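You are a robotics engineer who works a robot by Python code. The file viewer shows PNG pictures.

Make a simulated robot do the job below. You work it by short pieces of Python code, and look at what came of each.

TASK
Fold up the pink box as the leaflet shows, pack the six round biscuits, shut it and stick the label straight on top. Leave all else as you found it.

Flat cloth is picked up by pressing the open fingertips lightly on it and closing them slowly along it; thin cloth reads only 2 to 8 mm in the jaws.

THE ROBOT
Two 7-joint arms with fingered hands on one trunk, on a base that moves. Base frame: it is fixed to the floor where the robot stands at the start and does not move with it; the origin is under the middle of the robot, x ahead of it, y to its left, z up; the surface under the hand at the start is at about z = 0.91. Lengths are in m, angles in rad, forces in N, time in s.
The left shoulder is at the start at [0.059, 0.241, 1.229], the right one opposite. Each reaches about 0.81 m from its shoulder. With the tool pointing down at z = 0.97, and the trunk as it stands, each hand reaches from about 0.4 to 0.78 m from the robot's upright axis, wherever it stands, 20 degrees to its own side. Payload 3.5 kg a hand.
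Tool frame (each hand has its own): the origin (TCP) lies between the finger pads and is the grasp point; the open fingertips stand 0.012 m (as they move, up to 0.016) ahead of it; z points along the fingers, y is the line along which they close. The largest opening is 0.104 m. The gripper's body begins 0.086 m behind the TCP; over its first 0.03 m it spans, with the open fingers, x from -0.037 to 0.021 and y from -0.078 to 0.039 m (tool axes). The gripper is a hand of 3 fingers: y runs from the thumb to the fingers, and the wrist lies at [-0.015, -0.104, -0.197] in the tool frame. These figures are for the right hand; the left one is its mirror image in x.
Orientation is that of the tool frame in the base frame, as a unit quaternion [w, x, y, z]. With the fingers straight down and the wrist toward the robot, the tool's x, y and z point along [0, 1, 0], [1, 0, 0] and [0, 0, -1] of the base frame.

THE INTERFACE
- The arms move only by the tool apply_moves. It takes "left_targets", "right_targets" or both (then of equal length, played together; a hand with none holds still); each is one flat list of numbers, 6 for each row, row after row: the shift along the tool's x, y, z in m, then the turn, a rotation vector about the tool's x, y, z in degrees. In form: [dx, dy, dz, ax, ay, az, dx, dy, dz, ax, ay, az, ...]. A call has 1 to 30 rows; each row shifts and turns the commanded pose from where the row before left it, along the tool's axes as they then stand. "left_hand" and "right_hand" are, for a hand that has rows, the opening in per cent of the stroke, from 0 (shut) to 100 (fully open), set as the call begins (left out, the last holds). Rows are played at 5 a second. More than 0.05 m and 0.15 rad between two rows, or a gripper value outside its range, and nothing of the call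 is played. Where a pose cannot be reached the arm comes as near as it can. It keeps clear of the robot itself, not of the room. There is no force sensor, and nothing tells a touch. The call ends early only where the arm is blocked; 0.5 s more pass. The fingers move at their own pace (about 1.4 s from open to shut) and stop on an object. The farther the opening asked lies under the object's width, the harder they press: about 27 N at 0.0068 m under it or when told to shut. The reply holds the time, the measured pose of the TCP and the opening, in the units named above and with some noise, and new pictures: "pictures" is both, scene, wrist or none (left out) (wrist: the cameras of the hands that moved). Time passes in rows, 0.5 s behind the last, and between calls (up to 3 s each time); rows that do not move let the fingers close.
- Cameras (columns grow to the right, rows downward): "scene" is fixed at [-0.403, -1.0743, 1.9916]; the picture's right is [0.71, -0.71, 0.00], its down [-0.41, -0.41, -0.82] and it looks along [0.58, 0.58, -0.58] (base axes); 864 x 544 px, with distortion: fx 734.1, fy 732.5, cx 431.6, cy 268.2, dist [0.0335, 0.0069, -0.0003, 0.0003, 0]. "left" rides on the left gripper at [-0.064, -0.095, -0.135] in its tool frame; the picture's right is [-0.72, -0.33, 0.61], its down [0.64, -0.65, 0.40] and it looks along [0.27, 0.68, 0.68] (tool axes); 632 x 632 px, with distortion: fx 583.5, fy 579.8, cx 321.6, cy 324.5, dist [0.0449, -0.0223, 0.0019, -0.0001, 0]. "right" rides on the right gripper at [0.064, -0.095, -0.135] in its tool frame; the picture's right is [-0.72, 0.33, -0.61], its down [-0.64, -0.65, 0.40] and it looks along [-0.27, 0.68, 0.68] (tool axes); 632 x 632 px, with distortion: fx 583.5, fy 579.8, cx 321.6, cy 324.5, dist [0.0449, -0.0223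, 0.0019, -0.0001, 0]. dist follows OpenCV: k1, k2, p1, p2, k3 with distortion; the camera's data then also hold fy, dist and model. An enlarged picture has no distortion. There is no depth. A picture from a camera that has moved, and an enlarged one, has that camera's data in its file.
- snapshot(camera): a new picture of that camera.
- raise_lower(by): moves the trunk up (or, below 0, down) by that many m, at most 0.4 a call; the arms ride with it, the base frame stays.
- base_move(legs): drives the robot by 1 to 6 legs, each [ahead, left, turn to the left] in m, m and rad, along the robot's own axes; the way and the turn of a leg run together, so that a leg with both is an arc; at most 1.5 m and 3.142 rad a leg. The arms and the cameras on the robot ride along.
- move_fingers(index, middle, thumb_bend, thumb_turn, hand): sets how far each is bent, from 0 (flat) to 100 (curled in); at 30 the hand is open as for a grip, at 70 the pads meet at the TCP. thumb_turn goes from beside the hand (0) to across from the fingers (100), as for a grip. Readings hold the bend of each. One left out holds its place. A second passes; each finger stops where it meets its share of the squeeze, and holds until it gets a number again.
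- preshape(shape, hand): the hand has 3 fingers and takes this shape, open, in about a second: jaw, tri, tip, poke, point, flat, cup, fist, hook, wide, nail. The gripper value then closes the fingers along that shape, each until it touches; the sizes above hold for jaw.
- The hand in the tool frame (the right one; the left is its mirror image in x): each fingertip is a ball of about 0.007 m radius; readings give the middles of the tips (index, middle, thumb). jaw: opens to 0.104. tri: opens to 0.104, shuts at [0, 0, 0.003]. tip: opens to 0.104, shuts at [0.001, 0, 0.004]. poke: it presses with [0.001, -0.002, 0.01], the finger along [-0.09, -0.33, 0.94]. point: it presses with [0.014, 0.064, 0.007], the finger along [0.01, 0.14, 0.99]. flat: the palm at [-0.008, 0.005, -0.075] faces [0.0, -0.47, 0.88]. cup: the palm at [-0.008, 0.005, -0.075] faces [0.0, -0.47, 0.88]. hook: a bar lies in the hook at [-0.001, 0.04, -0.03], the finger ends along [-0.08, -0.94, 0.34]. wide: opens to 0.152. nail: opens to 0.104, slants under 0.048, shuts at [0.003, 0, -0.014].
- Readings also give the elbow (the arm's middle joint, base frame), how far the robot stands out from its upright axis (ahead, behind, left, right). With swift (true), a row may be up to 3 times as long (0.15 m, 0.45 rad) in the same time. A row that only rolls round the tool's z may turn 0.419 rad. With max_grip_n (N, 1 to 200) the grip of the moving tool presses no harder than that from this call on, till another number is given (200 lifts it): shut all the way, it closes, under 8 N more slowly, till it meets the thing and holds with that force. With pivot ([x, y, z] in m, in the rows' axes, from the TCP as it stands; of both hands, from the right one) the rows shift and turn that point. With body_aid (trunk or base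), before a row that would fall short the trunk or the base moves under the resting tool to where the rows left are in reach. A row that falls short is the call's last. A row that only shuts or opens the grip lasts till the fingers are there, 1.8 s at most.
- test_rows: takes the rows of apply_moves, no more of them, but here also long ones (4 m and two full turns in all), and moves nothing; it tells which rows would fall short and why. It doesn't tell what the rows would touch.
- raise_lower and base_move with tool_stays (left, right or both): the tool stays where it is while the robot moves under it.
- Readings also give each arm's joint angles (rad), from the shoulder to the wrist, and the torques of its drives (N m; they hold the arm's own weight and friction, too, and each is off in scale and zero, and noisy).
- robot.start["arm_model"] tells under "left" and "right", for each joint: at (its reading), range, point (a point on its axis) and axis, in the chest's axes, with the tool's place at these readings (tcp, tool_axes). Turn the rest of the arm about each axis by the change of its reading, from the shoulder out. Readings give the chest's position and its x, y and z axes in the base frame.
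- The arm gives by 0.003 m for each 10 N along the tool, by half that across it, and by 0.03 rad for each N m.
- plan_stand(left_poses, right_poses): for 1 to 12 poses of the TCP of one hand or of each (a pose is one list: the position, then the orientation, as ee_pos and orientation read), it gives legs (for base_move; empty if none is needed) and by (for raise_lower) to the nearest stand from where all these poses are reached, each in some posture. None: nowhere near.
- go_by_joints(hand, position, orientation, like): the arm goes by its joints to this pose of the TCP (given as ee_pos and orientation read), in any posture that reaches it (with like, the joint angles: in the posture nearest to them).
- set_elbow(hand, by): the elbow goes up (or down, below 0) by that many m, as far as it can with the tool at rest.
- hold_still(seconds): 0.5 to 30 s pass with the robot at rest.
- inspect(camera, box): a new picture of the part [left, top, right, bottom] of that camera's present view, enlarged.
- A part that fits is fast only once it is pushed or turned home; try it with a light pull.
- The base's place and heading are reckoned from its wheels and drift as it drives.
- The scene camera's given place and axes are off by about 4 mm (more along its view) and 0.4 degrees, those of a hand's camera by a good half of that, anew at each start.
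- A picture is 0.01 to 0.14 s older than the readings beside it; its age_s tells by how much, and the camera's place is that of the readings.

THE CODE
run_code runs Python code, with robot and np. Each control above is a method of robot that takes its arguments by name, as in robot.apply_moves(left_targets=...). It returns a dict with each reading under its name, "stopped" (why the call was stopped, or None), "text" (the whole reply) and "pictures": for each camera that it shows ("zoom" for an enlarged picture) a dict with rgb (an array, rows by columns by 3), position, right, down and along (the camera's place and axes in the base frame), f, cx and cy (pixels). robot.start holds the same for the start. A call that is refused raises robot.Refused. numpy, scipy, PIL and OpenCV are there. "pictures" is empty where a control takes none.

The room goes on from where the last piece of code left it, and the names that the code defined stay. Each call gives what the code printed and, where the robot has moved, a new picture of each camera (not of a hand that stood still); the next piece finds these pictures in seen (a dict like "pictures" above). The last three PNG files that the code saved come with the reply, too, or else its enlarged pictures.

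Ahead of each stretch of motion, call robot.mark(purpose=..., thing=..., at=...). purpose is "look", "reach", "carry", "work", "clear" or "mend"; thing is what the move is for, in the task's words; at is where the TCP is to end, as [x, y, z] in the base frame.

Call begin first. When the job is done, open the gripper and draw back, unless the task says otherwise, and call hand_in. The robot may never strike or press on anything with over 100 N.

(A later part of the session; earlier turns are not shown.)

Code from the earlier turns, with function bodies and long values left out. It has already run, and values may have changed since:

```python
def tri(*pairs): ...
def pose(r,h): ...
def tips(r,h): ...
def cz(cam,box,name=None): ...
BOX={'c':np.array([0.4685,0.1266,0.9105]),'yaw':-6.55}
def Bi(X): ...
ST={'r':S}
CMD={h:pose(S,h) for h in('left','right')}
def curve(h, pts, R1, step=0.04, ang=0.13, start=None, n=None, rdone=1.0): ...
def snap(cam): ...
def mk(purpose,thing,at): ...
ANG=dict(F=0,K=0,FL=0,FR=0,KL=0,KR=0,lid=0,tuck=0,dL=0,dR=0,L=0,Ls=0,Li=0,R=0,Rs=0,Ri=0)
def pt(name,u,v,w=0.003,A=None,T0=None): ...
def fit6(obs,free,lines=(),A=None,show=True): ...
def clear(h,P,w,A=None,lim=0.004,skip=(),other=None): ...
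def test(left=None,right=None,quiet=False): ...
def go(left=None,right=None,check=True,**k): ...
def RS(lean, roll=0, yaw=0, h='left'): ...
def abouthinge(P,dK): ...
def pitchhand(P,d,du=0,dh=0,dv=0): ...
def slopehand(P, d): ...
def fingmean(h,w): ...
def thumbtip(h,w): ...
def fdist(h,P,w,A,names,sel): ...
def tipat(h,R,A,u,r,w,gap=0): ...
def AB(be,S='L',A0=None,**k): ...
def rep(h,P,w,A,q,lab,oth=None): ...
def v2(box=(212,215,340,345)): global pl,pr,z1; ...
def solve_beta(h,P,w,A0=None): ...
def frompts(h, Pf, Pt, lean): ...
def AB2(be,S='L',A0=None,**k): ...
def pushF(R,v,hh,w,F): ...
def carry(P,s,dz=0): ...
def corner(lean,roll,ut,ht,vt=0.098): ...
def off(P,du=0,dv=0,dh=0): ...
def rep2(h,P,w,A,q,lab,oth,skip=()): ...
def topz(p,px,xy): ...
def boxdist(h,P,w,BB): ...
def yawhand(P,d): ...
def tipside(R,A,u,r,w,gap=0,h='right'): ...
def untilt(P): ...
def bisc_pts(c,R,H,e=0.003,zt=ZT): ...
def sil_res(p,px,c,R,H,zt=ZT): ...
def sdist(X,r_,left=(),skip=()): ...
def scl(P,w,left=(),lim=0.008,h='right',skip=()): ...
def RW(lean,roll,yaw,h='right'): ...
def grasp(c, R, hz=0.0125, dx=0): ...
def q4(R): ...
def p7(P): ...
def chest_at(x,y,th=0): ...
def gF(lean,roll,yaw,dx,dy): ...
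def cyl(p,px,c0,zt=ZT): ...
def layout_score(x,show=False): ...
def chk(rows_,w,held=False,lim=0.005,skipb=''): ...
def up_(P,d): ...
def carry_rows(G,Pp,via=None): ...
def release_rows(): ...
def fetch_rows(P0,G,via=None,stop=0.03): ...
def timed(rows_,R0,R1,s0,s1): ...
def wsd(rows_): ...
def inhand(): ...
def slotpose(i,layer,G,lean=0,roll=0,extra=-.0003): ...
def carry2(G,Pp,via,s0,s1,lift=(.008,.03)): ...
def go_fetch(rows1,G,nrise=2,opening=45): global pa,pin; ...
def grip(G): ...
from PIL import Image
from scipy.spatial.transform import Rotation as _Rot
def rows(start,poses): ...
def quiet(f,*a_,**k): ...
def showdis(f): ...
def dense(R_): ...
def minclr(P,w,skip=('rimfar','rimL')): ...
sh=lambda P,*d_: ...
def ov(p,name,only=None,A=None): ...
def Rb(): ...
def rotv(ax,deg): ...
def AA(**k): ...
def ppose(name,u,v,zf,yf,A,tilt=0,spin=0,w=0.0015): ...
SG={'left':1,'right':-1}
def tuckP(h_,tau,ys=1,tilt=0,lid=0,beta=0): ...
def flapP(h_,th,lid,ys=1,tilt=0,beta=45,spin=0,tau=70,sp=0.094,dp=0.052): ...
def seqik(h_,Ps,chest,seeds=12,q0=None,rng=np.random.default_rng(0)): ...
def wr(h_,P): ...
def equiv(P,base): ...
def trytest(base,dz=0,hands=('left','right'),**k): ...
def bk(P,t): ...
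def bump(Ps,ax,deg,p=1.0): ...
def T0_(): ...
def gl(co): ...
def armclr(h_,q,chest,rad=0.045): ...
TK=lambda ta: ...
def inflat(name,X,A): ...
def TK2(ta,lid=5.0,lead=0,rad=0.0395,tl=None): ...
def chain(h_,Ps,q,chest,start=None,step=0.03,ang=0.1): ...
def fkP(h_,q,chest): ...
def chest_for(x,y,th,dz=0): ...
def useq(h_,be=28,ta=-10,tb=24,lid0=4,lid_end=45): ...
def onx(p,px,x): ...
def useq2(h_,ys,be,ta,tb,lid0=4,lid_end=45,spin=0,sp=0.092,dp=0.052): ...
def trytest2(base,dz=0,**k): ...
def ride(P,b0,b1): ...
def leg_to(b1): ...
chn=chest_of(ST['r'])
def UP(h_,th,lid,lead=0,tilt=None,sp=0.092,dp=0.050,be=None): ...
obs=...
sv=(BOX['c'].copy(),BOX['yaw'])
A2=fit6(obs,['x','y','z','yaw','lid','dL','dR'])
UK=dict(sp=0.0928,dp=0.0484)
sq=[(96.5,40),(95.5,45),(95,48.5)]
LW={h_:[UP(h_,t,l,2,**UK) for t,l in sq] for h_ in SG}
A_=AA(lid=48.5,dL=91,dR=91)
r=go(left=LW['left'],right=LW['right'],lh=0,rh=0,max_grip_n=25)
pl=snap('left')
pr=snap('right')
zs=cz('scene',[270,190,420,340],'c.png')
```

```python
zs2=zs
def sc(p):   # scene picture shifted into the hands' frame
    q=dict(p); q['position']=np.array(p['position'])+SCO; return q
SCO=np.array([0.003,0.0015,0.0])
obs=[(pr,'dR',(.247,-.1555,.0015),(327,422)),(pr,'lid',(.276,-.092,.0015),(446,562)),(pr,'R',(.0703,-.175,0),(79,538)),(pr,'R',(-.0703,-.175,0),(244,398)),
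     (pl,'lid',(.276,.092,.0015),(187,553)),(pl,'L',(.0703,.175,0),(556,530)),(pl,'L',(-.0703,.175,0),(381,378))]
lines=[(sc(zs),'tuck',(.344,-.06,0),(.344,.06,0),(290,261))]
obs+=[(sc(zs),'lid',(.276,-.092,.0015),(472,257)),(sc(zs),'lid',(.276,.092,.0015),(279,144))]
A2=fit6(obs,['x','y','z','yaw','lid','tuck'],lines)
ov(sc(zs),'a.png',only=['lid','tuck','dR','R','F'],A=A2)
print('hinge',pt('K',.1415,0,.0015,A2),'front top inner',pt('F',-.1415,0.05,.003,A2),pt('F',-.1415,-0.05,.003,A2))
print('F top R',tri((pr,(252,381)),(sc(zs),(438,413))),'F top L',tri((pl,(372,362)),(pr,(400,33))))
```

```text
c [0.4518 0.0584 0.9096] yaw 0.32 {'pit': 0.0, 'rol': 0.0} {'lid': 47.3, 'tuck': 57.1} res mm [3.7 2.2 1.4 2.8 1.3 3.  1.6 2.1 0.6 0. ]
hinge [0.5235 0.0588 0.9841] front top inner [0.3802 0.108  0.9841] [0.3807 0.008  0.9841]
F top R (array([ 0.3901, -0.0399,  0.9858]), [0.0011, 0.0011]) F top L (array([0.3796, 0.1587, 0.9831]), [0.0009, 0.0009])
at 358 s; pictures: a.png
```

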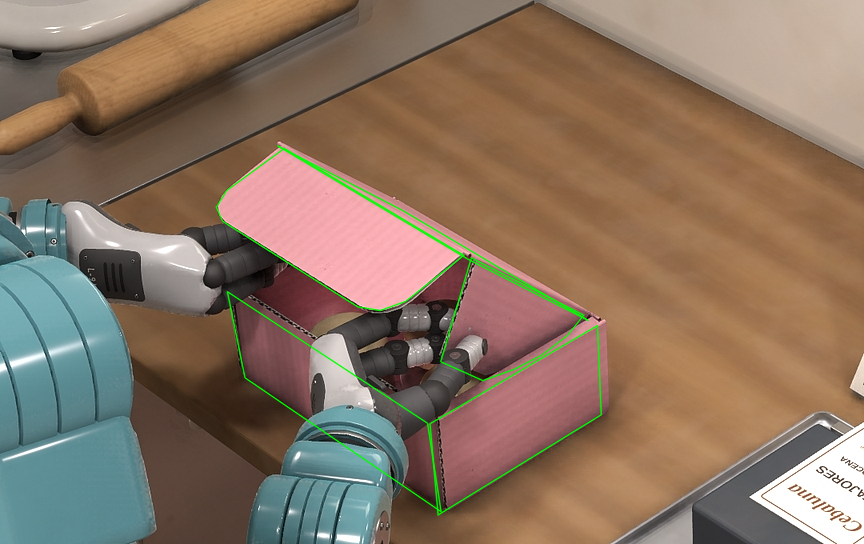

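```python
obsH=[(pr,'lid',(.276,-.092,.0015),(446,562)),(pr,'R',(.0703,-.175,-.000),(79,538)),(pr,'F',(-.1415,-.1,.0015),(251,384)),(pr,'F',(-.1415,.1,.0),(400,33)),
     (pl,'lid',(.276,.092,.0015),(187,553)),(pl,'L',(.0703,.175,0),(556,530)),(pl,'F',(-.1415,.1,.0015),(373,367)),(pl,'F',(-.1415,-.1,.0),(240,27))]
A2=fit6(obsH,['x','y','z','yaw','lid','F'],A=AA(lid=47.5))
hb=(BOX['c'].copy(),BOX['yaw'])
obsS=[(zs,'lid',(.276,-.092,.0015),(472,257)),(zs,'lid',(.276,.092,.0015),(279,144)),(zs,'R',(.0703,-.175,0),(606,321)),(zs,'R',(.0703,-.1025,0),(608,411)),(zs,'R',(-.0703,-.1025,0),(447,510)),(zs,'F',(-.0685,.1,0),(243,374))]
A3=fit6(obsS,['x','y','yaw','lid','tuck'],[(zs,'tuck',(.344,-.06,0),(.344,.06,0),(290,261))],A=A2)
SCO=np.r_[(hb[0]-BOX['c'])[:2],0]; print('SCO',SCO)
BOX['c'],BOX['yaw']=hb[0].copy(),hb[1]
```

```text
c [0.45   0.0586 0.9089] yaw 0.74 {'pit': 0.0, 'rol': 0.0} {'lid': 47.0, 'F': 91.1} res mm [1.9 2.5 1.9 1.2 0.2 2.8 0.9 3.4]
c [0.4549 0.0601 0.9089] yaw 0.84 {'pit': 0.0, 'rol': 0.0} {'lid': 48.9, 'tuck': 56.4} res mm [0.7 0.5 1.1 0.7 0.3 1.6 0. ]
SCO [-0.0049 -0.0016  0.    ]
at 358 s; pictures: none, as the robot has not moved
```

```python
BOX['c'][:]=(0.451,0.059,0.9092); BOX['yaw']=0.75; ANG.update(lid=47.8,F=89.0,tuck=57,dL=89,dR=89)
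RT=0.0062   # tip centre to card face, lightly pressed
def DP(lid,tau,chord=0.060,rt=0.043,v=0.0,gapf=0.0005,gapt=0.0,lean=0):
    A_=AA(lid=lid,tuck=tau)
    th_=pt('tuck',0.276+rt,v,-RT-gapt,A_)
    f_=lambda rf: pt('lid',0.276-rf,v,-RT-gapf,A_)
    from scipy.optimize import brentq
    rf=brentq(lambda x: np.linalg.norm(f_(x)-th_)-chord,0.0,0.1)
    y_=(f_(rf)-th_)/chord; x_=Rb()@np.array([0,1.,0]); z_=np.cross(x_,y_)
    R_=np.c_[x_,y_,z_]@rotv((0,1,0),lean)
    return ((th_+f_(rf))/2-R_@np.array([0,-0.0004,0.0036]),R_),rf
for lid,tau in [(48,57),(49,75),(50,90),(52,107),(60,107),(70,107)]:
    P_,rf=DP(lid,tau); A_=AA(lid=lid,tuck=tau)
    print(lid,tau,np.round(P_[0],3),'rf %.3f'%rf,'z',np.round(P_[1][:,2],2),'wr',np.round(wr('left',P_),2),clear('left',P_,0.0465,A_,lim=0.008),'tip',np.round(Bi(pt('tuck',.344,0,0,A_)),3))
D0=DP(48,57)[0]; hovD=bk(D0,0.022)
P0=CMD['left']
w1=[bk(P0,.012),bk(P0,.03)]
pL=curve('left',[(.345,.165,1.025),(.33,.16,1.11),(.42,.07,1.15),hovD[0]],hovD[1],step=0.035,start=w1[-1],ang=0.14)
pL=timed(pL,P0[1],hovD[1],0.12,0.95)
for P_ in w1+pL: print(np.round(P_[0],3),clear('left',P_,0.03 if P_[0][2]<1.03 else 0.0465,ANG,lim=0.015,other=('right',CMD['right'],0.003)))
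DD=[DP(l,t)[0] for l,t in [(48,57),(49,75),(50,90),(52,107),(60,107),(70,107)]]
qs,e,m,ij=chain('left',w1+pL+DD,ST['r']['left_joint angles'],chn,P0); print(e,m,ij); print(np.round(qs[[0,3,6,9,12,-6,-1]],2))
test(left=w1+pL+DD)
```

```text
48 57 [0.414 0.059 1.078] rf 0.015 z [-0.05 -0.   -1.  ] wr [0.32 0.07 1.28] lid/itip -0; tuck/ttip 0 tip [-0.091  0.     0.155]
49 75 [0.414 0.059 1.069] rf 0.018 z [ 0.16  0.   -0.99] wr [0.28 0.07 1.25] lid/itip -0; tuck/ttip 0 tip [-0.085 -0.     0.133]
50 90 [0.417 0.059 1.06 ] rf 0.024 z [ 0.28  0.   -0.96] wr [0.26 0.07 1.22] lid/itip 0; tuck/ttip 0 tip [-0.075  0.     0.116]
52 107 [0.424 0.059 1.048] rf 0.036 z [ 0.32  0.   -0.95] wr [0.26 0.07 1.2 ] lid/itip 0; tuck/ttip 0 tip [-0.059  0.     0.1  ]
60 107 [0.416 0.059 1.033] rf 0.036 z [ 0.45  0.01 -0.89] wr [0.23 0.07 1.16] lid/itip 0; tuck/ttip 0 tip [-0.061 -0.     0.082]
70 107 [0.409 0.058 1.014] rf 0.036 z [ 0.6   0.01 -0.8 ] wr [0.21 0.07 1.11] F/ttip 2; lid/itip 0; tuck/ttip 0 tip [-0.061 -0.     0.058]
[0.407 0.146 1.015] tuck/mPIP 14; dL/ttip 10
[0.389 0.146 1.017] tuck/mPIP 15; dL/ttip 12
[0.378 0.151 1.021] tuck/mDIP 13
[0.368 0.153 1.03 ] tuck/mDIP 5
[0.361 0.154 1.042] tuck/mDIP -9
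[0.358 0.151 1.055] tuck/iDIP -6
[0.358 0.147 1.068] tuck/itip -5
[0.36  0.141 1.08 ] tuck/itip 7
[0.364 0.133 1.09 ] 
[0.37  0.125 1.1  ] 
[0.376 0.116 1.107] 
[0.383 0.106 1.114] 
[0.391 0.096 1.118] 
[0.399 0.085 1.12 ] 
[0.407 0.074 1.119] 
[0.413 0.064 1.112] 
[0.415 0.059 1.1  ] 
0.028403738219231922 0.0 (np.int64(5), np.int64(3))
[[ 0.27  0.83 -1.05  2.24 -0.98 -0.5   0.11]
 [ 0.18  0.9  -1.07  2.39 -1.   -0.6   0.08]
 [ 0.26  0.61 -1.12  2.51 -0.73 -1.13 -0.02]
 [ 0.49  0.17 -1.01  2.51 -0.48 -1.78 -0.05]
 [ 0.5  -0.28 -0.72  2.32 -0.55 -2.01 -0.09]
 [ 0.52 -0.4  -0.55  2.01 -0.47 -2.01  0.3 ]
 [ 0.15  0.02 -0.95  2.13 -0.91 -1.29  0.82]]
23 left hand would fall short: row 6, 7, 8, 9, 10, 11, 12, 13, 14, 15, 16, 17, 18, 19, 20, 21, 22, 23 (row 6: joint 4 at its end (1 is at the shoulder); short by 0.009 m and 0.087 rad; another posture of the arm reaches the last pose; with body_aid the robot looks for a place from which the rows are in reach)
at 358 s; pictures: scene
```

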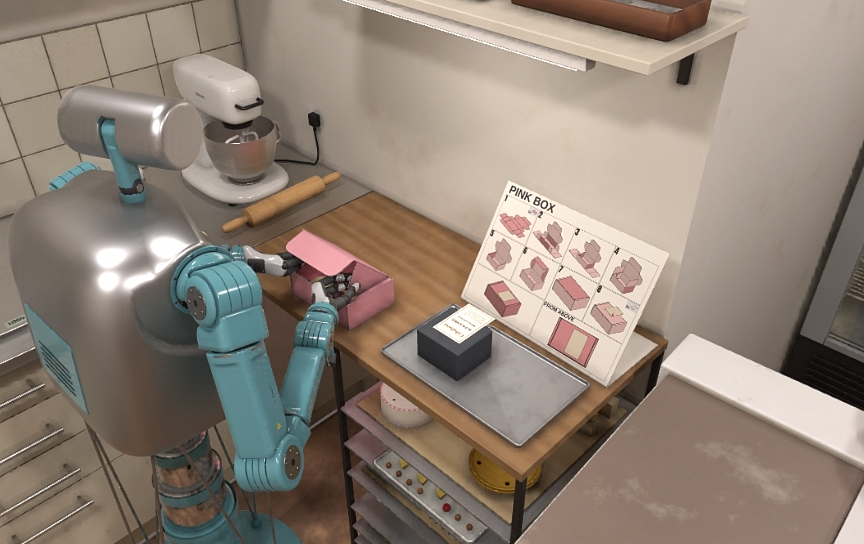

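```python
def DPl(lid,tau,lean,**k):
    P_,rf=DP(lid,tau,**k); c_=P_[0]+P_[1]@np.array([0,0,.0036]); R_=P_[1]@rotv((0,1,0),lean)
    return (c_-R_@np.array([0,0,.0036]),R_)
print(wr('left',DPl(48,57,15)),wr('left',DPl(48,57,-15)))
w1=[bk(P0,.014),bk(P0,.03),sh(bk(P0,.036),0,.02,0),sh(bk(P0,.03),0,.05,.005)]
for lean in (0,-15,-25):
  for c1,c2 in [((.41,.25,1.04),(.45,.22,1.15))]:
    D0=DPl(48,57,lean); hovD=up_(D0,0.022)
    pL=curve('left',[c1,c2,(.42,.07,1.15),hovD[0]],hovD[1],step=0.035,start=w1[-1],ang=0.14)
    pL=timed(pL,P0[1],hovD[1],0.0,0.95)
    print(lean,len(pL),[x for x in [clear('left',P_,0.03 if P_[0][2]<1.03 else 0.0465,ANG,lim=0.009,other=('right',CMD['right'],0.003)) for P_ in dense(w1+pL)] if x])
    DD=[DPl(l,t,lean) for l,t in [(48,57),(49,75),(50,90),(52,107),(60,107),(70,107)]]
    qs,e,m,ij=chain('left',w1+pL+DD,ST['r']['left_joint angles'],chn,P0); print(e,m,ij); print(np.round(qs[[3,6,9,12,-6,-1]],2))
    print(robot.test_rows(left_targets=rows(P0,w1+pL+DD))['text'][:260])
```

```text
[0.3191 0.0198 1.2769] [0.3173 0.1237 1.2691]
0 15 ['dL/itip 7', 'dL/itip 4', 'dL/itip 9']
0.029142956954301268 0.0 (np.int64(7), np.int64(3))
[[ 0.13  1.01 -0.92  2.32 -1.17 -0.45  0.36]
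 [ 0.31  1.   -0.93  2.5  -0.54 -0.83  0.18]
 [ 0.64  0.66 -0.93  2.51 -0.13 -1.44  0.16]
 [ 0.81  0.27 -0.84  2.4  -0.01 -1.94  0.28]
 [ 0.52 -0.4  -0.55  2.01 -0.47 -2.01  0.3 ]
 [ 0.15  0.02 -0.95  2.13 -0.91 -1.29  0.82]]
left hand would fall short: row 8, 9, 10, 11, 12, 13, 14, 15, 16 (row 8: joint 4 at its end (1 is at the shoulder); short by 0.011 m and 0.087 rad; another posture of the arm reaches the last pose; with body_aid the robot looks for a place from which the rows 
-15 16 ['dL/itip 7', 'dL/itip 4', 'dL/itip 9']
0.013968378890528717 0.0 (np.int64(7), np.int64(3))
[[ 0.13  1.01 -0.92  2.32 -1.17 -0.45  0.36]
 [ 0.3   1.04 -0.92  2.48 -0.55 -0.75  0.26]
 [ 0.64  0.81 -0.93  2.51 -0.05 -1.23  0.28]
 [ 0.82  0.49 -0.84  2.47  0.19 -1.72  0.47]
 [ 0.89  0.18 -0.83  2.12  0.43 -1.93  1.19]
 [ 0.61  0.42 -1.33  2.23 -0.58 -1.42  1.42]]
left hand would fall short: row 8, 9, 10, 11, 12, 13, 14, 15, 16, 17, 18 (row 8: joint 4 at its end (1 is at the shoulder); short by 0.006 m and 0.052 rad; another posture of the arm reaches the last pose; with body_aid the robot looks for a place from which t
-25 17 ['dL/itip 7', 'dL/itip 4', 'dL/itip 9']
0.01303141722126066 0.0 (np.int64(7), np.int64(3))
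[[ 0.13  1.01 -0.92  2.32 -1.17 -0.45  0.36]
 [ 0.29  1.07 -0.91  2.47 -0.58 -0.69  0.31]
 [ 0.6   0.91 -0.92  2.51 -0.04 -1.07  0.35]
 [ 0.81  0.65 -0.85  2.5   0.26 -1.52  0.55]
 [ 0.72  0.17 -0.68  2.19  0.41 -1.82  1.13]
 [ 0.3   0.42 -1.    2.25 -0.55 -1.02  1.28]]
left hand would fall short: row 9, 10, 11, 12, 13, 14, 15, 16, 17, 18 (row 9: joint 4 at its end (1 is at the shoulder); short by 0.015 m and 0.14 rad; another posture of the arm reaches the last pose; with body_aid the robot looks for a place from which the r
at 358 s; pictures: scene
```

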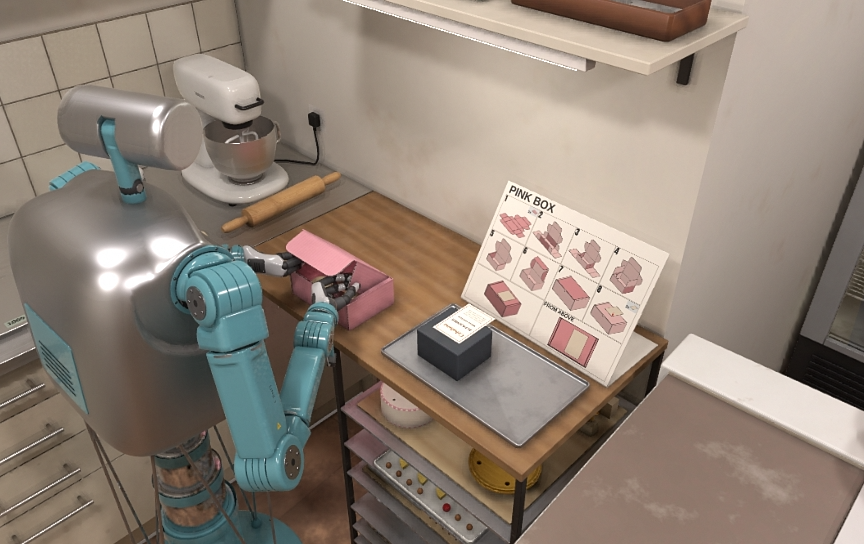

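```python
def slp(Ra,Rb_,t): return Ra@_Rot.from_rotvec(_Rot.from_matrix(Ra.T@Rb_).as_rotvec()*t).as_matrix()
def bez(pts,Rs,n=None,step=0.04,ang=0.14):
    pts=[np.array(p,float) for p in pts]
    def ev(t):
        Q=pts[:]
        while len(Q)>1: Q=[(1-t)*x+t*y for x,y in zip(Q[:-1],Q[1:])]
        S=Rs[:]
        while len(S)>1: S=[slp(x,y,t) for x,y in zip(S[:-1],S[1:])]
        return (Q[0],S[0])
    E=[ev(t) for t in np.linspace(0,1,121)]
    c=np.r_[0,np.cumsum([max(np.linalg.norm(x[0]-y[0])/step,_Rot.from_matrix(x[1].T@y[1]).magnitude()/ang) for x,y in zip(E[:-1],E[1:])])]
    n=n or int(np.ceil(c[-1]))
    return [ev(np.interp(c[-1]*(i+1)/n,c,np.linspace(0,1,121))) for i in range(n)]
w1=[bk(P0,.016),bk(P0,.034),sh(bk(P0,.04),0,.022,0)]
for lean in (-8,-15):
  for ya in (-10,-35):
    D0=DPl(48,57,lean); hovD=up_(D0,0.022)
    Rm=RS(0,0,ya,'left')
    pL=bez([w1[-1][0],(.385,.25,1.02),(.47,.23,1.14),(.42,.07,1.15),hovD[0]],[P0[1],Rm,hovD[1]])
    print(lean,ya,len(pL),[x for x in [clear('left',P_,0.03 if P_[0][2]<1.03 else 0.0465,ANG,lim=0.008,other=('right',CMD['right'],0.003)) for P_ in dense(w1+pL)] if x])
    DD=[DPl(l,t,lean) for l,t in [(48,57),(49,75),(50,90),(52,107),(60,107),(70,107)]]
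    qs,e,m,ij=chain('left',w1+pL+DD,ST['r']['left_joint angles'],chn,P0); print(e,m,ij); print(np.round(qs[[6,9,12,-6,-1]],2))
    print(robot.test_rows(left_targets=rows(P0,w1+pL+DD))['text'][:200])
```

```text
-8 -10 18 ['tuck/mPIP 5', 'tuck/mPIP 5', 'tuck/mPIP 7']
1.8862702068948023e-10 0.010098270611142102 (np.int64(6), np.int64(3))
[[ 0.69  1.17 -1.12  2.5   0.1  -0.69 -0.03]
 [ 1.05  1.07 -1.09  2.4   0.81 -0.94 -0.04]
 [ 1.23  0.82 -1.04  2.24  1.04 -1.25  0.26]
 [ 1.24  0.3  -1.18  2.07  0.7  -1.83  1.48]
 [ 1.1   0.34 -1.78  2.2  -0.36 -1.79  1.74]]
every row is in reach
left fingertips at the last pose, as now bent (base frame): [[0.412, 0.053, 1.014], [0.415, 0.07, 1.012], [0.403, 0.059, 1.008]]
-8 -35 17 ['tuck/mPIP 7', 'tuck/mPIP 6', 'tuck/mPIP 7', 'tuck/mPIP 8', 'tuck/mPIP 4', 'tuck/mPIP 6']
0.005699872500377381 0.0 (np.int64(6), np.int64(3))
[[ 0.51  1.09 -1.03  2.51 -0.14 -0.79  0.09]
 [ 0.84  1.   -0.97  2.49  0.49 -1.1   0.17]
 [ 1.05  0.75 -0.89  2.33  0.8  -1.44  0.4 ]
 [ 1.09  0.23 -1.03  2.07  0.57 -1.93  1.33]
 [ 0.93  0.36 -1.63  2.2  -0.46 -1.72  1.58]]
left hand would fall short: row 7, 8, 9, 10, 11 (row 7: joint 4 at its end (1 is at the shoulder); short by 0.005 m and 0.052 rad; another posture of the arm reaches the last pose; with body_aid the r
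-15 -10 18 ['tuck/mPIP 5', 'tuck/mPIP 6', 'tuck/mPIP 8']
1.8862702068948023e-10 0.01196105352252319 (np.int64(6), np.int64(3))
[[ 0.7   1.17 -1.13  2.5   0.12 -0.69 -0.03]
 [ 1.06  1.07 -1.09  2.39  0.84 -0.93 -0.04]
 [ 1.23  0.84 -1.04  2.22  1.08 -1.2   0.26]
 [ 1.2   0.38 -1.16  2.12  0.7  -1.72  1.52]
 [ 0.99  0.45 -1.69  2.23 -0.45 -1.6   1.74]]
every row is in reach
left fingertips at the last pose, as now bent (base frame): [[0.412, 0.053, 1.015], [0.416, 0.069, 1.011], [0.404, 0.059, 1.008]]
-15 -35 17 ['tuck/mPIP 7', 'tuck/mPIP 6', 'tuck/mPIP 7', 'tuck/mPIP 3', 'tuck/mPIP 4', 'tuck/mPIP 7']
0.00514146324672593 0.0 (np.int64(6), np.int64(3))
[[ 0.52  1.09 -1.03  2.51 -0.12 -0.79  0.1 ]
 [ 0.85  1.01 -0.96  2.48  0.52 -1.09  0.18]
 [ 1.05  0.77 -0.89  2.32  0.83 -1.4   0.41]
 [ 1.04  0.3  -0.99  2.12  0.59 -1.83  1.37]
 [ 0.81  0.45 -1.52  2.23 -0.52 -1.52  1.58]]
left hand would fall short: row 7, 8, 9, 10 (row 7: joint 4 at its end (1 is at the shoulder); short by 0.005 m and 0.052 rad; another posture of the arm reaches the last pose; with body_aid the robot
at 358 s; pictures: scene
```

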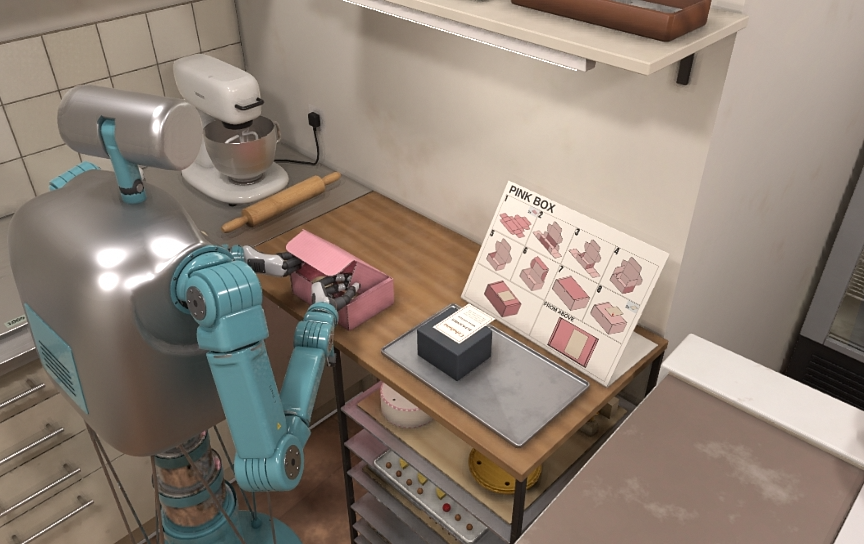

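```python
LEAN=-8
w1=[bk(P0,.016),bk(P0,.034),sh(bk(P0,.04),0,.022,0),sh(bk(P0,.03),0,.048,0.002)]
D0=DPl(48,57,LEAN); hovD=up_(D0,0.02)
pL=bez([w1[-1][0],(.43,.25,1.02),(.47,.22,1.14),(.42,.07,1.15),hovD[0]],[P0[1],RS(0,0,0,'left'),hovD[1]])
bad=[x for x in [clear('left',P_,0.03 if P_[0][2]<1.02 else 0.0465,ANG,lim=0.004,other=('right',CMD['right'],0.003)) for P_ in dense(w1+pL)] if x]
qs,e,m,ij=chain('left',w1+pL+DD[:1],ST['r']['left_joint angles'],chn,P0); print(bad,e,m,ij,len(pL))
print([clear('left',P_,0.0465,ANG,lim=0.012) for P_ in pL])
if not bad and m>0.03:
    mk('clear','left dust flap',w1[-1][0])
    r=go(left=[P0,P0]+w1,lh=27,show=False)
    mk('reach','tuck flap of the lid',D0[0])
    r=go(left=pL,lh=44)
    pl=snap('left'); ov(pl,'a.png',only=['lid','tuck','dR','R','F','K'],A=ANG)
    zs=cz('scene',[270,190,420,340],'b.png')
```

```text
[] 7.984331182432492e-10 0.09651366596245037 (np.int64(6), np.int64(3)) 18
['', '', '', '', '', 'lid/iDIP 10', 'lid/iDIP 10', '', '', '', '', '', '', '', '', '', '', '']
left p [0.4136 0.0584 1.0983] dev mm [-0.  -0.6  0. ] deg [-0.2  0.3  0. ] w 0.0426 q [ 1.41  0.33 -1.28  2.06  0.85 -1.76  1.58] tq [13.24, -0.68, 6.06, 0.78, -0.43, 0.16, 0.05]
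at 365 s; pictures: scene, left, a.png, b.png
```

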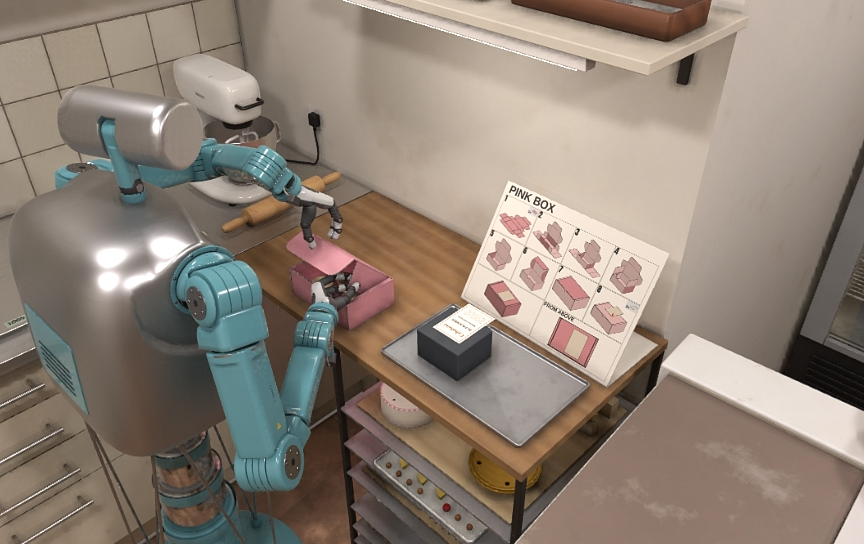

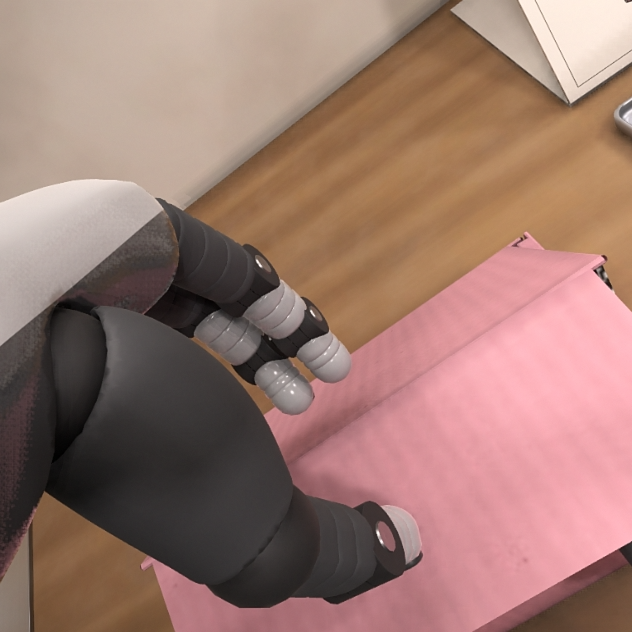

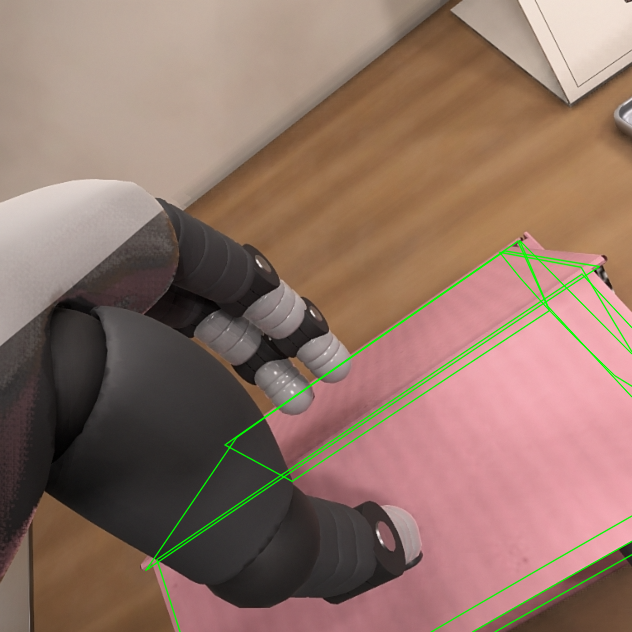

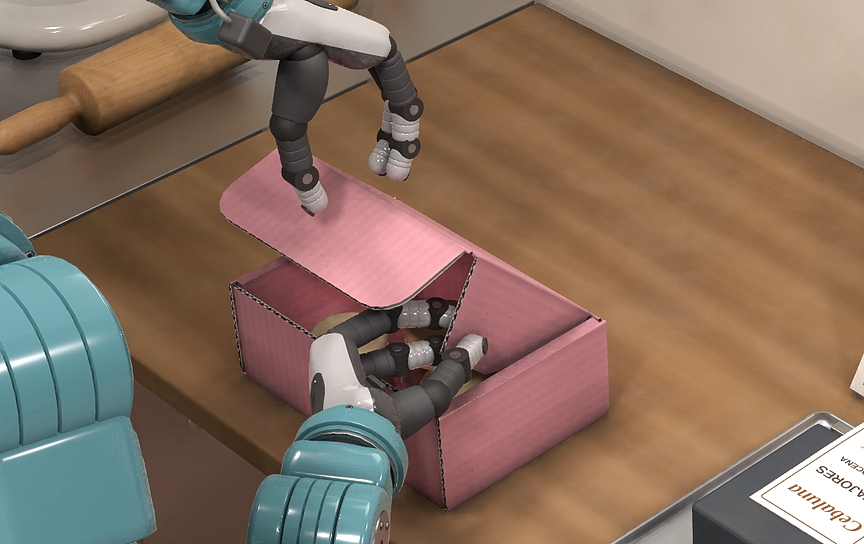

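```python
pr=snap('right'); print(r['left_fingertips'])
obsH=[(pl,'lid',(.276,-.092,.0015),(604,260)),(pl,'lid',(.276,.092,.0015),(144,567)),(pl,'R',(.0703,-.175,0),(527,233)),
      (pr,'lid',(.276,-.092,.0015),(446,562)),(pr,'R',(.0703,-.175,-.000),(79,538)),(pr,'F',(-.1415,-.1,.0015),(251,384))]
obsH+=[(sc(zs),'lid',(.276,-.092,.0015),(473,254)),(sc(zs),'R',(.0703,-.175,0),(606,321)),(sc(zs),'F',(-.1415,.1,.0015),(233,285))]
A2=fit6(obsH,['x','y','z','yaw','lid','tuck','F'],[(pl,'tuck',(.344,-.06,0),(.344,.06,0),(550,591)),(sc(zs),'tuck',(.344,-.06,0),(.344,.06,0),(290,256))])
Image.fromarray(pr['rgb']).save('a.png')
```

```text
[[-0.0062, 0.0284, 0.0039], [0.0101, 0.03, 0.0038], [-0.0004, -0.0301, 0.0035]]
c [0.4505 0.0575 0.9097] yaw 0.71 {'pit': 0.0, 'rol': 0.0} {'lid': 48.1, 'tuck': 57.6, 'F': 89.1} res mm [0.6 0.9 1.  1.4 0.5 1.6 0.9 0.4 1.2 0.4 0. ]
at 365 s; pictures: a.png
```

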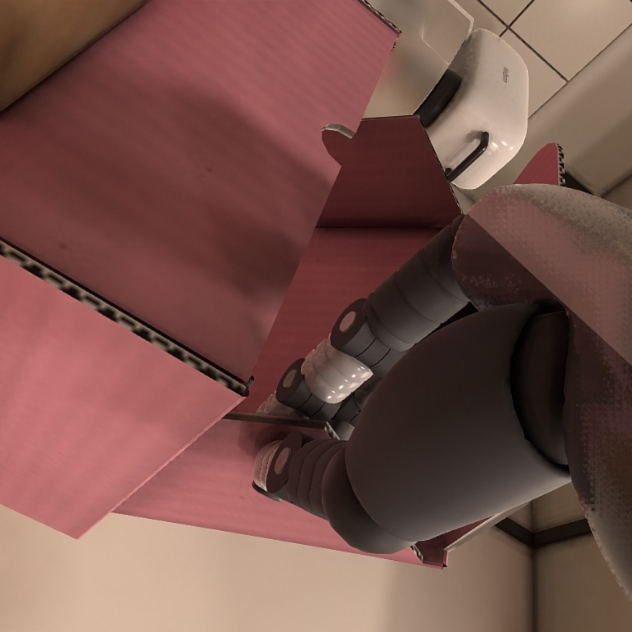

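```python
ANG.update(lid=48.1,tuck=57.6,F=89.0)
DK=dict(chord=0.0595,gapf=0.0018)
D0=DPl(48.1,57.6,LEAN,gapt=0.0015,**DK)
PR0=CMD['right']
wR=[bk(PR0,.016),bk(PR0,.034),sh(bk(PR0,.04),0,-.022,0),sh(bk(PR0,.036),0,-.055,0.004),sh(bk(PR0,.036),0,-.08,0.01)]
print([clear('right',P_,0.028,ANG,lim=0.008,other=('left',D0,0.046)) for P_ in wR],scl(wR[-1],0.028,lim=0.04))
print(clear('right',wR[-1],0.028,AA(lid=70,tuck=107),lim=0.02,other=('left',DPl(70,107,LEAN,**DK),0.046)))
test(right=wR)
r=go(left=[up_(D0,.007),up_(D0,.002),D0],lh=44)
mk('clear','right dust flap',wR[-1][0])
r=go(right=[PR0,PR0]+wR,rh=19)
pl=snap('left'); ov(pl,'a.png',only=['lid','tuck'],A=ANG)
zs=cz('scene',[270,190,420,340],'b.png')
```

```text
['dR/ttip 6', '', '', '', ''] (np.float64(0.09709900697819193), '')

5 every row is in reach
left p [0.4129 0.057  1.0809] dev mm [ 0.6 -0.5  0.5] deg [ 0.1 -0.1  0.1] w 0.043 q [ 1.38  0.34 -1.32  2.09  0.77 -1.74  1.6 ] tq [11.6, 0.29, 4.83, 1.73, -0.27, 0.12, 0.06]
right p [ 0.3846 -0.1086  1.026 ] dev mm [-0.5 -1.2 -1.4] deg [ 0.2 -0.1  0.1] w 0.0292 q [-0.38  0.68 -0.26  2.35 -2.41  0.11  1.43] tq [2.85, 5.23, 1.5, 4.56, 0.12, -0.82, -0.03]
at 369 s; pictures: scene, right, left, a.png, b.png
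```

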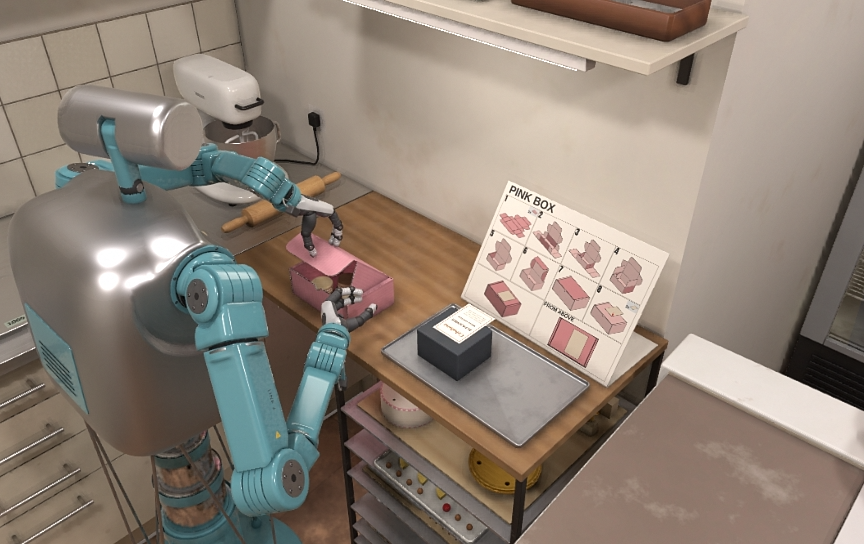

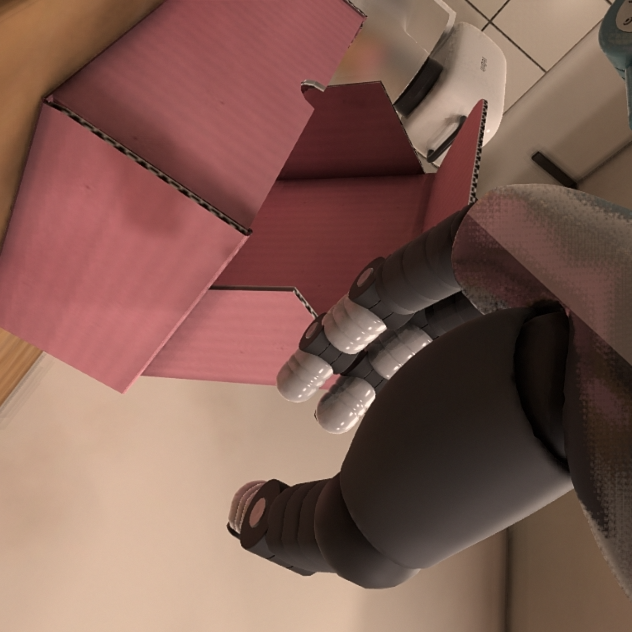

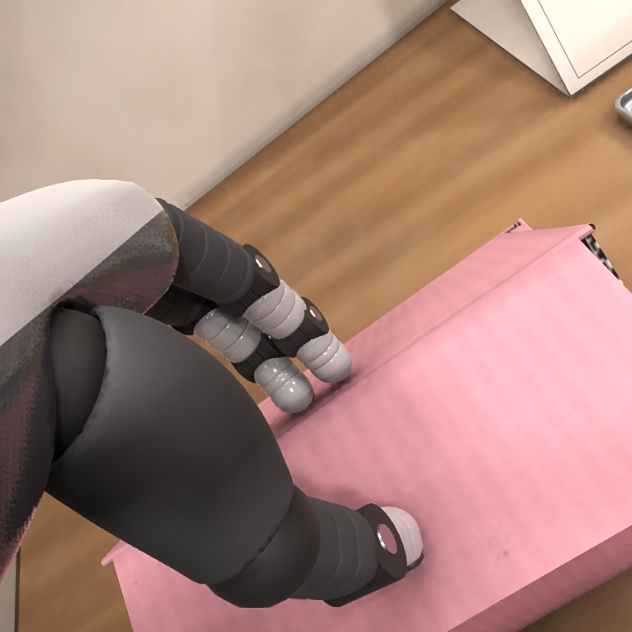

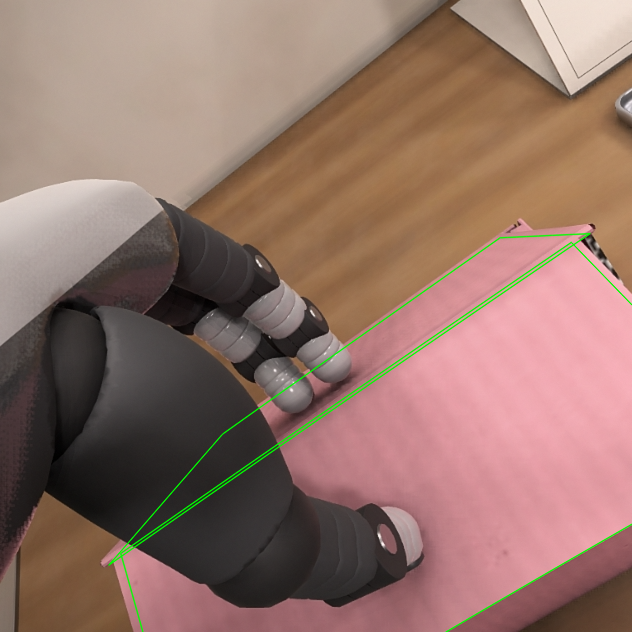

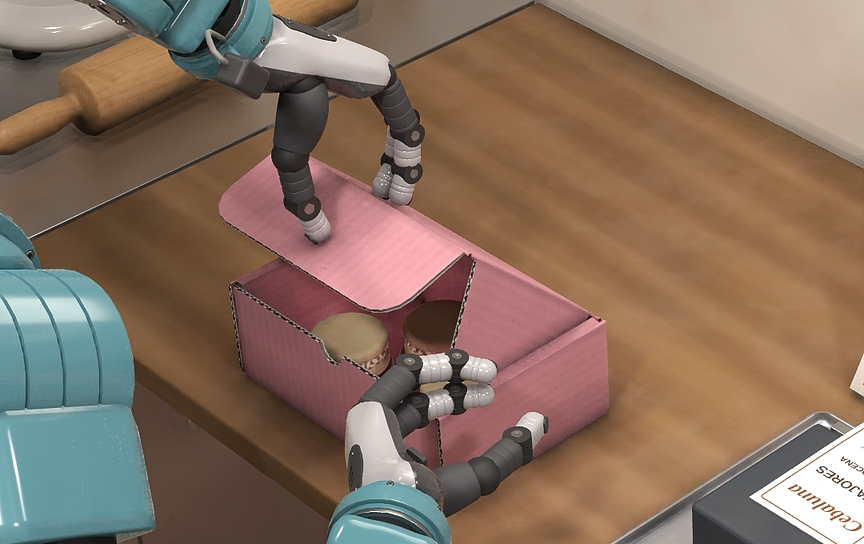

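```python
def DQ(lid,tau,gapt=0.0): return DPl(lid,tau,LEAN,rt=0.043-0.003*np.clip((tau-57)/50,0,1),gapt=gapt,**DK)
sq=[(48.3,63),(48.6,70),(49,77),(49.5,84),(50,91),(50.7,97),(51.4,102),(52,107)]
mk('work','tuck flap of the lid',DQ(70,107)[0])
r=go(left=[DQ(l,t) for l,t in sq],lh=44)
print(r['left_fingertips'])
A_=AA(lid=52,tuck=107)
pl=snap('left'); pr=snap('right'); ov(pr,'a.png',only=['lid','tuck','F','R'],A=A_)
zs=cz('scene',[280,210,410,335]); ov(sc(zs),'b.png',only=['lid','tuck','F','R'],A=A_)
```

```text
left p [0.4247 0.0558 1.0513] dev mm [-0.  -1.9  1.3] deg [-0.2 -0.2 -0.1] w 0.0468 q [ 1.33  0.36 -1.56  2.2   0.32 -1.71  1.73] tq [10.72, -0.36, 4.86, 1.61, -0.71, 0.06, 0.12]
[[-0.0062, 0.0284, 0.0039], [0.0101, 0.03, 0.0038], [0.0002, -0.0324, 0.0021]]
at 371 s; pictures: scene, left, a.png, b.png
```

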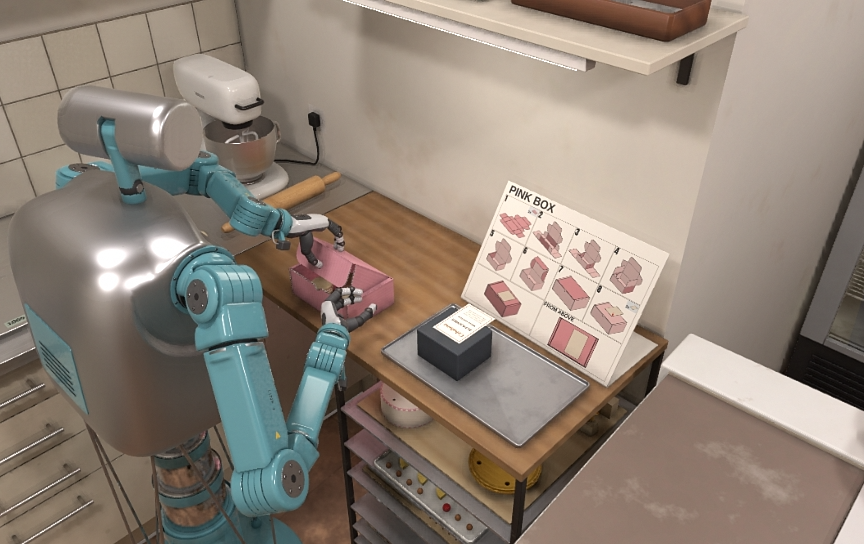

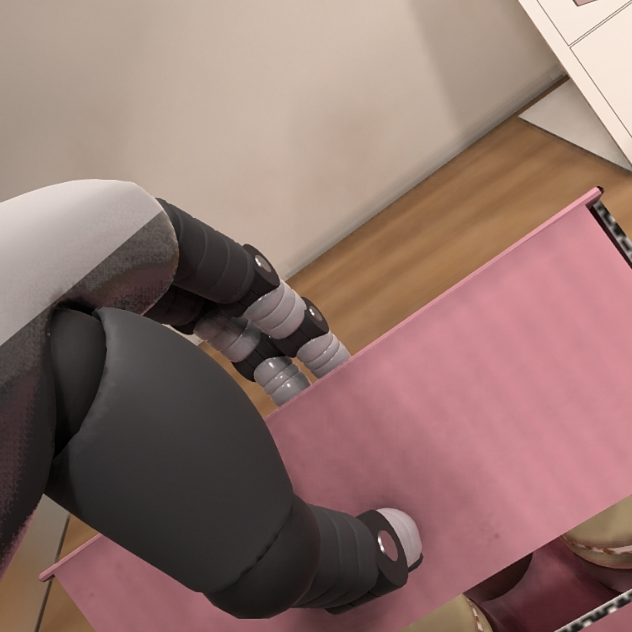

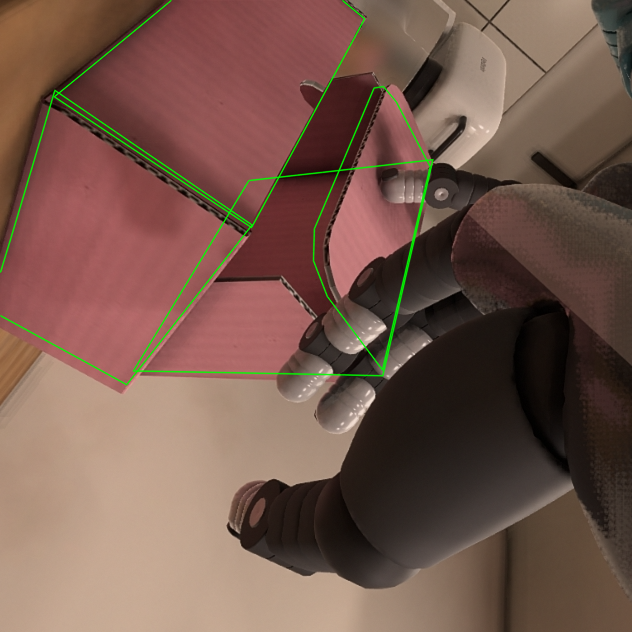

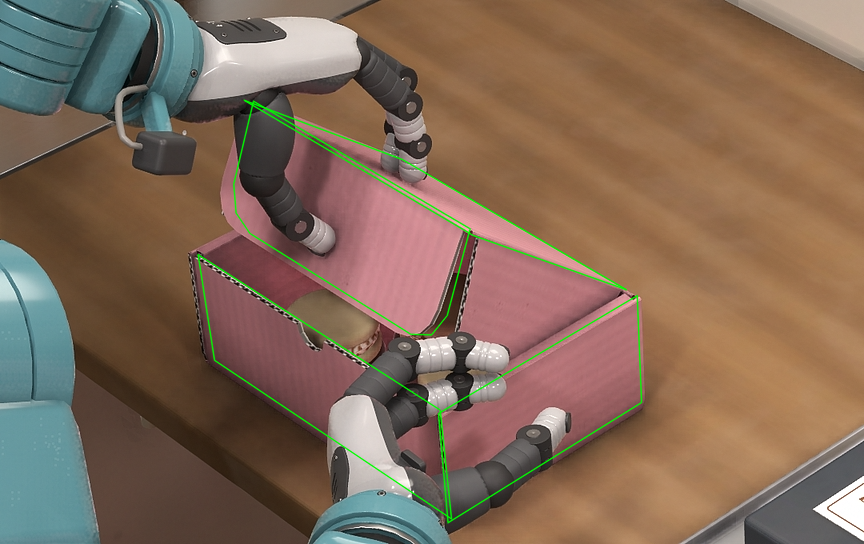

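```python
zr=cz('right',[230,40,450,300],'a.png')
obsH=[(pl,'lid',(.276,-.092,.0015),(599,191)),(pl,'lid',(.276,.092,.0015),(43,577)),(pr,'R',(.0703,-.175,0),(123,393)),(pr,'F',(-.1415,-.1,.0015),(250,231)),(pr,'F',(-.1415,.1,.0015),(366,14)),(pr,'dR',(.247,-.1555,.0015),(281,279)),(pr,'dL',(.247,.1555,.0015),(373,74))]
lines=[(pl,'tuck',(.344,-.06,0),(.344,.06,0),(500,572)),(pl,'tuck',(.344,-.06,0),(.344,.06,0),(620,502)),(pr,'tuck',(.344,-.06,0.0015),(.344,.06,0.0015),(352,160)),(pr,'tuck',(.344,-.06,.0015),(.344,.06,.0015),(335,205)),
       (pl,'F',(-.1415,-.08,.0015),(-.1415,-.02,.0015),(600,612))]
sv=(BOX['c'].copy(),BOX['yaw'])
A2=fit6(obsH,['x','y','z','yaw','lid','tuck','F'],lines,A=A_)
H_=pt('K',.1415,0,.0015,A2)
print('tip radius',np.linalg.norm(pt('tuck',.344,0,0,A2)-H_),'wall radius',np.linalg.norm(pt('F',-.1415,0,.003,A2)-H_))
print('thumb',inflat('tuck',tips(ST['r'],'left')[2],A2),'fingers',[inflat('lid',X_,A2) for X_ in tips(ST['r'],'left')[:2]])
print('cmd vs model',(CMD['left'][0]-DPl(A2['lid'],A2['tuck'],LEAN,rt=0.04,**DK)[0])*1000)
```

```text
c [0.4508 0.057  0.9105] yaw 1.51 {'pit': 0.0, 'rol': 0.0} {'lid': 51.1, 'tuck': 104.9, 'F': 89.4} res mm [0.2 2.8 1.5 0.4 1.6 1.  0.7 0.7 1.2 1.  0.4 1.1]
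tip radius 0.13568210123899666 wall radius 0.13942320102276548
thumb [ 0.3185 -0.0001 -0.0078] fingers [array([ 0.2413, -0.0076, -0.0062]), array([ 0.2384,  0.0085, -0.0066])]
cmd vs model [-0.0142  0.9054 -3.2148]
at 371 s; pictures: a.png
```

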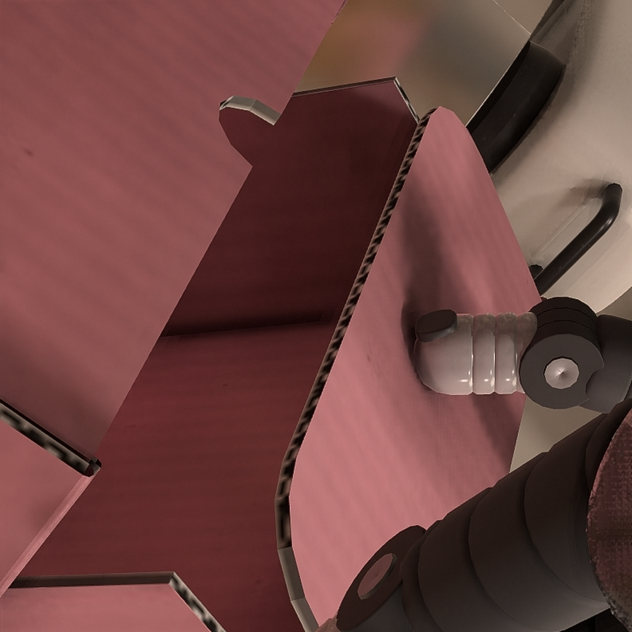

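```python
BOX['c'],BOX['yaw']=sv[0].copy(),sv[1]
sq=[(54,109),(57.5,110.5),(61,110.5),(64.5,110.5)]
r=go(left=[DQ(l,t) for l,t in sq],lh=44)
print(r['left_fingertips'])
A_=AA(lid=64,tuck=108)
pl=snap('left'); pr=snap('right')
zr=cz('right',[220,0,440,270],'a.png'); zs=cz('scene',[280,230,410,335],'b.png')
```

```text
left p [0.4154 0.0588 1.0264] dev mm [0.1 1.2 0.2] deg [-0.2  0.1  0. ] w 0.0458 q [ 1.27  0.33 -1.77  2.22 -0.04 -1.77  1.83] tq [10.78, -0.74, 4.52, 1.78, -0.5, -0.17, 0.01]
[[-0.0058, 0.0294, 0.0034], [0.0108, 0.0309, 0.004], [0.0002, -0.0306, 0.0019]]
at 373 s; pictures: scene, left, a.png, b.png
```

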